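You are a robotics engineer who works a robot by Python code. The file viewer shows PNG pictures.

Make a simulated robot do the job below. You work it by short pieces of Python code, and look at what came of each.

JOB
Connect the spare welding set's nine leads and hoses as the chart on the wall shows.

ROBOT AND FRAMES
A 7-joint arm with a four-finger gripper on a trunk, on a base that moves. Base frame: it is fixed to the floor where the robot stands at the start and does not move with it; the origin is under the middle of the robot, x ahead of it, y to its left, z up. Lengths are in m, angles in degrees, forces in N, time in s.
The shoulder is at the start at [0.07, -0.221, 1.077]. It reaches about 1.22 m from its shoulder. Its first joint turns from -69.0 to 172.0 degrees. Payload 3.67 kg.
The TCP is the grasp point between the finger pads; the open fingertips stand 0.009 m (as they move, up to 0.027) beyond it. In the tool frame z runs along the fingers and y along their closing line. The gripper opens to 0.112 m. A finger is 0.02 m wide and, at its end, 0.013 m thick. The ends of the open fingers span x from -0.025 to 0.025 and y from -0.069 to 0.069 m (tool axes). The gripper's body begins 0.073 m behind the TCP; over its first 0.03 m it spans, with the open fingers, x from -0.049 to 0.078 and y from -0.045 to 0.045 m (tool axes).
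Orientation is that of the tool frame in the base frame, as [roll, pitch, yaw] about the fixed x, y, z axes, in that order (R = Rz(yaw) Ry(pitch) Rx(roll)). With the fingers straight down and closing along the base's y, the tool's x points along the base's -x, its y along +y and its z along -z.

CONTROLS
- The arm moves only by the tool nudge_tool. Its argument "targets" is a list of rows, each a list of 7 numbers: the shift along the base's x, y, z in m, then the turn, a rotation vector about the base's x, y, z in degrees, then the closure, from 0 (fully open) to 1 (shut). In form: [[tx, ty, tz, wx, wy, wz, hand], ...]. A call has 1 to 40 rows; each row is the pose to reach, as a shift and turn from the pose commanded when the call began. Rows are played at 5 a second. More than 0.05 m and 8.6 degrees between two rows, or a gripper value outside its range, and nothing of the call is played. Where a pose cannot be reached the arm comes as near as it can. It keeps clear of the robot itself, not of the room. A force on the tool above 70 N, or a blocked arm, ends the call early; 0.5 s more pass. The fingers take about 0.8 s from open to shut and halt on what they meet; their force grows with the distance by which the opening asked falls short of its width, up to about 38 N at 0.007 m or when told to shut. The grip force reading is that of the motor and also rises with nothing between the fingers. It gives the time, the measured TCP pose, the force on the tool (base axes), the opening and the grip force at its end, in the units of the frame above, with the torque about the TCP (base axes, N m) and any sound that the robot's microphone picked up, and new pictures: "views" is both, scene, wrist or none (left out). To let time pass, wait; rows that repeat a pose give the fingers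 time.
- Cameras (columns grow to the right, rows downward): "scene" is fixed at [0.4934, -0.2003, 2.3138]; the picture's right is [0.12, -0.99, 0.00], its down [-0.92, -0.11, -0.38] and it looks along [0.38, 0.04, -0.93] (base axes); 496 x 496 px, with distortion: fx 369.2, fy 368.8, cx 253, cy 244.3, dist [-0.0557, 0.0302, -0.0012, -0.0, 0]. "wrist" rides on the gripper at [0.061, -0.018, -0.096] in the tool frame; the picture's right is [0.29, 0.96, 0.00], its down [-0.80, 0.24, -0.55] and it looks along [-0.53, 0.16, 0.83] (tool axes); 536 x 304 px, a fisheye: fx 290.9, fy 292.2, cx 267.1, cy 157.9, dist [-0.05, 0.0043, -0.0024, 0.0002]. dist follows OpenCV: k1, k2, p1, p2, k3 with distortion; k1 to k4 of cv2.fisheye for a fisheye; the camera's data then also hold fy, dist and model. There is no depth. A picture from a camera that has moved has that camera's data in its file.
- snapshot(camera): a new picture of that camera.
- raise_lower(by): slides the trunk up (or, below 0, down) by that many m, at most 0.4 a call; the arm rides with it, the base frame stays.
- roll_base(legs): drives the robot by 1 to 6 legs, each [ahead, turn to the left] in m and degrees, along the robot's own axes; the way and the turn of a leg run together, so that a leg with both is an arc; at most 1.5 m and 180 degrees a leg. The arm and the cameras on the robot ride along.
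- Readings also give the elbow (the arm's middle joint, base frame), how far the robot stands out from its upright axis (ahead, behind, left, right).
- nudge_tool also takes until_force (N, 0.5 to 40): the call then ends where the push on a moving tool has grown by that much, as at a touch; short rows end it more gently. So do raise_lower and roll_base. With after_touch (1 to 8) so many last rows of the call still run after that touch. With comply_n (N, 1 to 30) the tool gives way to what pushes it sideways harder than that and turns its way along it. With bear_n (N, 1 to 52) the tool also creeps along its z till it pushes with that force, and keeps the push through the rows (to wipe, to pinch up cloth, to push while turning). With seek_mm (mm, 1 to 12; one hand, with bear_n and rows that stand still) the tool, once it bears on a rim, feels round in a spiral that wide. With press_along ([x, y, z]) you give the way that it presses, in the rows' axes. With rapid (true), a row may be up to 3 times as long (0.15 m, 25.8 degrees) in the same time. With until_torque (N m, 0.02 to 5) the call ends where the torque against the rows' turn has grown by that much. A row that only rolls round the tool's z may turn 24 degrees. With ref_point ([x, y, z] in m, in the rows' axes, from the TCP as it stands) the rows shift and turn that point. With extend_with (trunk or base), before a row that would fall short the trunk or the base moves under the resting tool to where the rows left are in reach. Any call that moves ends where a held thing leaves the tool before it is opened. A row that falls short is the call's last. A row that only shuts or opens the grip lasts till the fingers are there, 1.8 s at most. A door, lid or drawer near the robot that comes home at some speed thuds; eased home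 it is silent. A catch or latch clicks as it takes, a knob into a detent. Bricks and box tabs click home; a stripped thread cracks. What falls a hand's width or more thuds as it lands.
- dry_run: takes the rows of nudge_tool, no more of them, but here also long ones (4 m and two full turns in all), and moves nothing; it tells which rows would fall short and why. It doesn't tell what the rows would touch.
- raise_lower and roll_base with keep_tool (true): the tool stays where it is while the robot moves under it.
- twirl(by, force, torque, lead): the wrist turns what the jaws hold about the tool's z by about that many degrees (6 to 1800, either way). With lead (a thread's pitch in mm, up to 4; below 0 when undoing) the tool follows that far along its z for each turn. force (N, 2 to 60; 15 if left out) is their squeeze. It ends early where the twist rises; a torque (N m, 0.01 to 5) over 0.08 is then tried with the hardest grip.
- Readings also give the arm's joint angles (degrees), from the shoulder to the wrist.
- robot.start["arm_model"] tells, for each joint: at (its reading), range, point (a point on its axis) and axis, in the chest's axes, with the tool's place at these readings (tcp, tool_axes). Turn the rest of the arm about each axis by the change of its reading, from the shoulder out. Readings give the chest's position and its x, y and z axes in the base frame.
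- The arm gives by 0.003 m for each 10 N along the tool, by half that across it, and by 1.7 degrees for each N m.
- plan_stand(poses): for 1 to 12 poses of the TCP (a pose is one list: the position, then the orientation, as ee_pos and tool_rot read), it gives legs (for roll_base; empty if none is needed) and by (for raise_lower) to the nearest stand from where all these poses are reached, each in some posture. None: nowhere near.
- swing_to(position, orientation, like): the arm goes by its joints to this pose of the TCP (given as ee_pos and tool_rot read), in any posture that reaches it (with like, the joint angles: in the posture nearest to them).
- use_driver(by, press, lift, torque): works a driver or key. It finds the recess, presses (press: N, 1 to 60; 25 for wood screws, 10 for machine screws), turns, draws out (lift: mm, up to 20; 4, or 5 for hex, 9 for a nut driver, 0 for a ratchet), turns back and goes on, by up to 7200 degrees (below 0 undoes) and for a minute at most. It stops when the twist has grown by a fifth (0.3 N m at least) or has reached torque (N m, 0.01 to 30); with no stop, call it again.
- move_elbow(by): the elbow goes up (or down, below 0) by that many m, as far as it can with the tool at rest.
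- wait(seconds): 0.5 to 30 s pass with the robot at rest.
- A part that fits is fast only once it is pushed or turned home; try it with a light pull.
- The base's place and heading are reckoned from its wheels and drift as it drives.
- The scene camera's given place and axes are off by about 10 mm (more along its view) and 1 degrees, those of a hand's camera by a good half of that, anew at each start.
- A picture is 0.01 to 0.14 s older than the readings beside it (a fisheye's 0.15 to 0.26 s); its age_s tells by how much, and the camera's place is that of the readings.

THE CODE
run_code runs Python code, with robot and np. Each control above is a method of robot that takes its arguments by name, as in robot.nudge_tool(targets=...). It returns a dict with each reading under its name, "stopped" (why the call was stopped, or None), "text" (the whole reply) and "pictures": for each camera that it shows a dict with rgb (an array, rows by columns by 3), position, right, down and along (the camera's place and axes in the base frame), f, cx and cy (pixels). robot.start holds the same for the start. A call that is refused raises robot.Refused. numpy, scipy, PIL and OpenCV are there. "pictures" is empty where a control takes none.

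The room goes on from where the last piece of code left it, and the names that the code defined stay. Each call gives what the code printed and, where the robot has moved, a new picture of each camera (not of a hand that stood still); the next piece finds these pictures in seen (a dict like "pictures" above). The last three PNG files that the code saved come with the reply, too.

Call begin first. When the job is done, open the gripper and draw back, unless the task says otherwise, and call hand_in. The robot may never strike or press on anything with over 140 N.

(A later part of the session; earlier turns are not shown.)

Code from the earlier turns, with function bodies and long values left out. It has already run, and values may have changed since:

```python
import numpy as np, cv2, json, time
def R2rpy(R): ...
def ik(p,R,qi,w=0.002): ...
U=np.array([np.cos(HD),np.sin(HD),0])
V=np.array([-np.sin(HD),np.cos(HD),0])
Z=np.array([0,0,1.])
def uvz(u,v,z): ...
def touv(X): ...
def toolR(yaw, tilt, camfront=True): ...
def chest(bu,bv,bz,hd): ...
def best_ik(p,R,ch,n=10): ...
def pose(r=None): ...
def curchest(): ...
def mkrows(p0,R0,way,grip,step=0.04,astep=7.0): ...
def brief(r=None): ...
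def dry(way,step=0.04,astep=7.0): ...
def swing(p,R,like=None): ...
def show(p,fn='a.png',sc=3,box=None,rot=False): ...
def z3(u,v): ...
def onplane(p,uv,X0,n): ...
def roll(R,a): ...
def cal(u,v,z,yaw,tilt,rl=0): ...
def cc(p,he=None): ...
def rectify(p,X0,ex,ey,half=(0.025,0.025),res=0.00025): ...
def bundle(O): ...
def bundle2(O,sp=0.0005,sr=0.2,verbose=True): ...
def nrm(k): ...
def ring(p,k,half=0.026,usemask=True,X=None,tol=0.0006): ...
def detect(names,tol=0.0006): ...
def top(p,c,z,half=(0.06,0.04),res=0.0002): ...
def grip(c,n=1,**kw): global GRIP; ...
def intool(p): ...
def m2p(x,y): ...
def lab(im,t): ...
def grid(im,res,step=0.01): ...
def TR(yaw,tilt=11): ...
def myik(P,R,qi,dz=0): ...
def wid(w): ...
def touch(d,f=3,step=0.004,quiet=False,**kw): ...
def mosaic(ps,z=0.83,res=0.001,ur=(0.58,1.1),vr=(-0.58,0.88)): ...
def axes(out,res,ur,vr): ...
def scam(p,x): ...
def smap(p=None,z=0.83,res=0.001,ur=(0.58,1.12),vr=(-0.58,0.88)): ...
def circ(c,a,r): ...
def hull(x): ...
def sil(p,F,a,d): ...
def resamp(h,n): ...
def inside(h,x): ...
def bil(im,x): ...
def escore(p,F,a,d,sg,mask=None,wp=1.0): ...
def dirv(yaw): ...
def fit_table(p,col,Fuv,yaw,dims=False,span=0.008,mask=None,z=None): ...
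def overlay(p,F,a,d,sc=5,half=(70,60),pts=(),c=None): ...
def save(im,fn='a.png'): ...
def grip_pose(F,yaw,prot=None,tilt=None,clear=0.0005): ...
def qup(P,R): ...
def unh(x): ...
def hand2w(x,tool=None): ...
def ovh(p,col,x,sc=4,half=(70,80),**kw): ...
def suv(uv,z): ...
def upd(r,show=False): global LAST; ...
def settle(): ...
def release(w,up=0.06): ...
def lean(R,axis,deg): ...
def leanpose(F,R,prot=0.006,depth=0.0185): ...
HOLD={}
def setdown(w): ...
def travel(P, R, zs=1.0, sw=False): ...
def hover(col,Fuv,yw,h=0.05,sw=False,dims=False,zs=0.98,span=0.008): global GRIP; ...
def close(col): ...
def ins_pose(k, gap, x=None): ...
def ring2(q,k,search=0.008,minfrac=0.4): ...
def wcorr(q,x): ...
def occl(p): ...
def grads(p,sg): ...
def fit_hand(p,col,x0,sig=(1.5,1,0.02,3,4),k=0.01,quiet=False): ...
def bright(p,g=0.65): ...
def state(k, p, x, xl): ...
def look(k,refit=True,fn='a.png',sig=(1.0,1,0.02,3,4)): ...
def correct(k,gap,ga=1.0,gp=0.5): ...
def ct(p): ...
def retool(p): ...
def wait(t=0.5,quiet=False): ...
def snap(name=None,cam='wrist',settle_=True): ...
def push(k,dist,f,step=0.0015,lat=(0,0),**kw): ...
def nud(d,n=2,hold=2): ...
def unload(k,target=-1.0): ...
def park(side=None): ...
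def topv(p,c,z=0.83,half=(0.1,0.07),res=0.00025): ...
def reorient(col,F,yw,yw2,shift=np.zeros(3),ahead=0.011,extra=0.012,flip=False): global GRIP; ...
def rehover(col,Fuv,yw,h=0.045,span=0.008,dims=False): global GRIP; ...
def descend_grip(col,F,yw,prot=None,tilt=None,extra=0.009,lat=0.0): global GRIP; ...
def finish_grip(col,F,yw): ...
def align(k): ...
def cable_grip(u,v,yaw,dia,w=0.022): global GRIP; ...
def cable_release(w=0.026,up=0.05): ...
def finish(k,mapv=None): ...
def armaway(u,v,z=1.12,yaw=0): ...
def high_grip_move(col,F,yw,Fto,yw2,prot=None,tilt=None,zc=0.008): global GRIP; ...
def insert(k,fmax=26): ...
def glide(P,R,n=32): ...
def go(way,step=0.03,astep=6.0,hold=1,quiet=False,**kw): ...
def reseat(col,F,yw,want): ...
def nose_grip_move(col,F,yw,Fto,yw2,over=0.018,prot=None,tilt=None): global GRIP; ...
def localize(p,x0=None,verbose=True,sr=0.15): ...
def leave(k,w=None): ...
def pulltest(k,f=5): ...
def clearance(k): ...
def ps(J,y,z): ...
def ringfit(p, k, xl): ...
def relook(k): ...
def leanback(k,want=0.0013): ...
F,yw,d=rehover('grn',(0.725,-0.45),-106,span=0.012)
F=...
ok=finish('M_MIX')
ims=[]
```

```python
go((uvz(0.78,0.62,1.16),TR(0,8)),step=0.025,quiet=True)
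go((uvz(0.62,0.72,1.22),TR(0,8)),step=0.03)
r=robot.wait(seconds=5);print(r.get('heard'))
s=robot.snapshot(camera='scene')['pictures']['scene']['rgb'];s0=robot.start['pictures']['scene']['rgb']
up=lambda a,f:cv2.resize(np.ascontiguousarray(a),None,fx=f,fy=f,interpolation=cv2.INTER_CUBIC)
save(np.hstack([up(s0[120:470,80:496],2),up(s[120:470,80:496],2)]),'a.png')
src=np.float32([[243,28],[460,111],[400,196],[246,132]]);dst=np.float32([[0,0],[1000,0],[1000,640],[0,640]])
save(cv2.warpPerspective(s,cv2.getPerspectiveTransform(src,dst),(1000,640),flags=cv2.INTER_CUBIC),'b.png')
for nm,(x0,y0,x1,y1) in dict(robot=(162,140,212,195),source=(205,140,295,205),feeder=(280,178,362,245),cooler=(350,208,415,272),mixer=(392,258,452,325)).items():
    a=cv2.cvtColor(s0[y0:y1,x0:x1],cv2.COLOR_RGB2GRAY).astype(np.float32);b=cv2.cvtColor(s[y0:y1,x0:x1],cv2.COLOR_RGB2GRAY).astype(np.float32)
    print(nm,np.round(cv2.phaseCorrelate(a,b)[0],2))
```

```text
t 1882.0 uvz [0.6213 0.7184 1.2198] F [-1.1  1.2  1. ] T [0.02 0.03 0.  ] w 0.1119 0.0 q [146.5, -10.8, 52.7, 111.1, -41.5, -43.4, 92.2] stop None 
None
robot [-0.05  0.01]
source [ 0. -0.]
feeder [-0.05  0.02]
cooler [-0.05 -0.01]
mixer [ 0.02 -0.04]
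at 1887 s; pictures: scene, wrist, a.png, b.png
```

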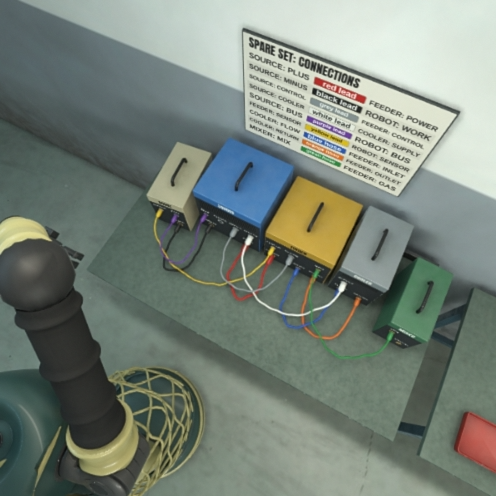

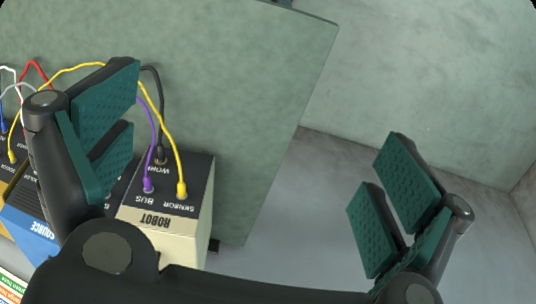

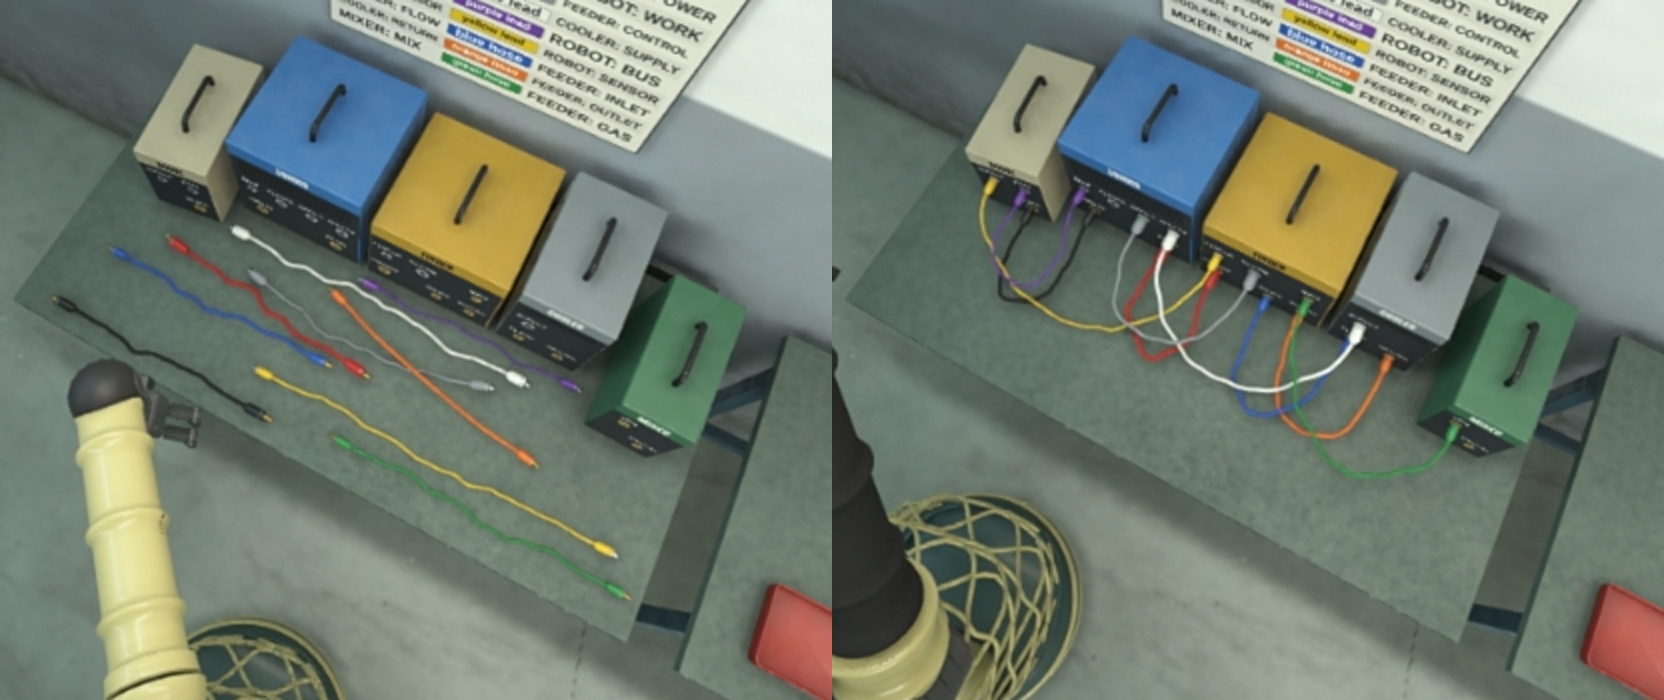

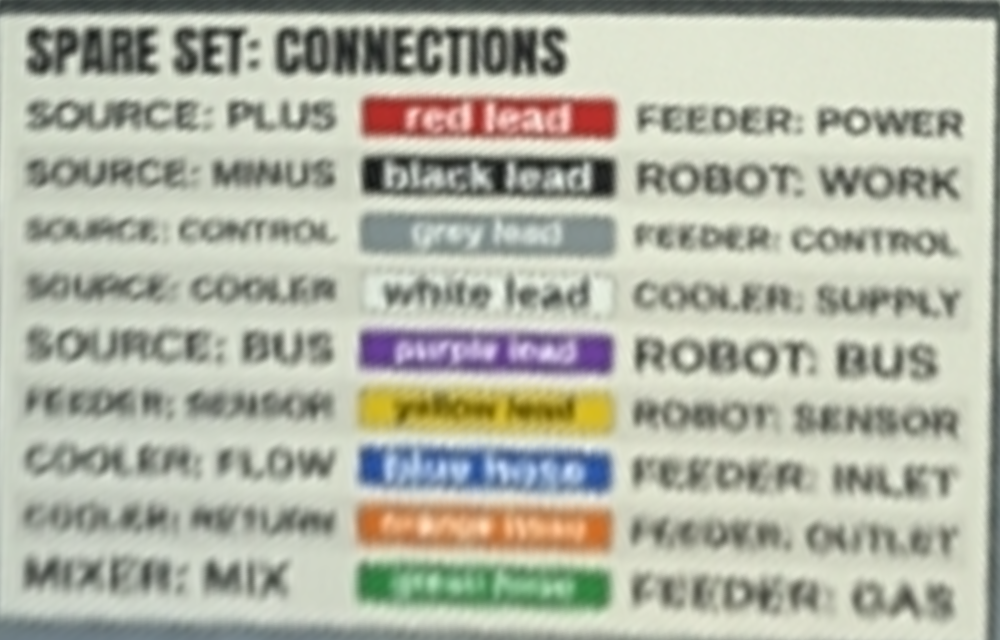

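Request:
hand_in()

```text
Handed in.
```

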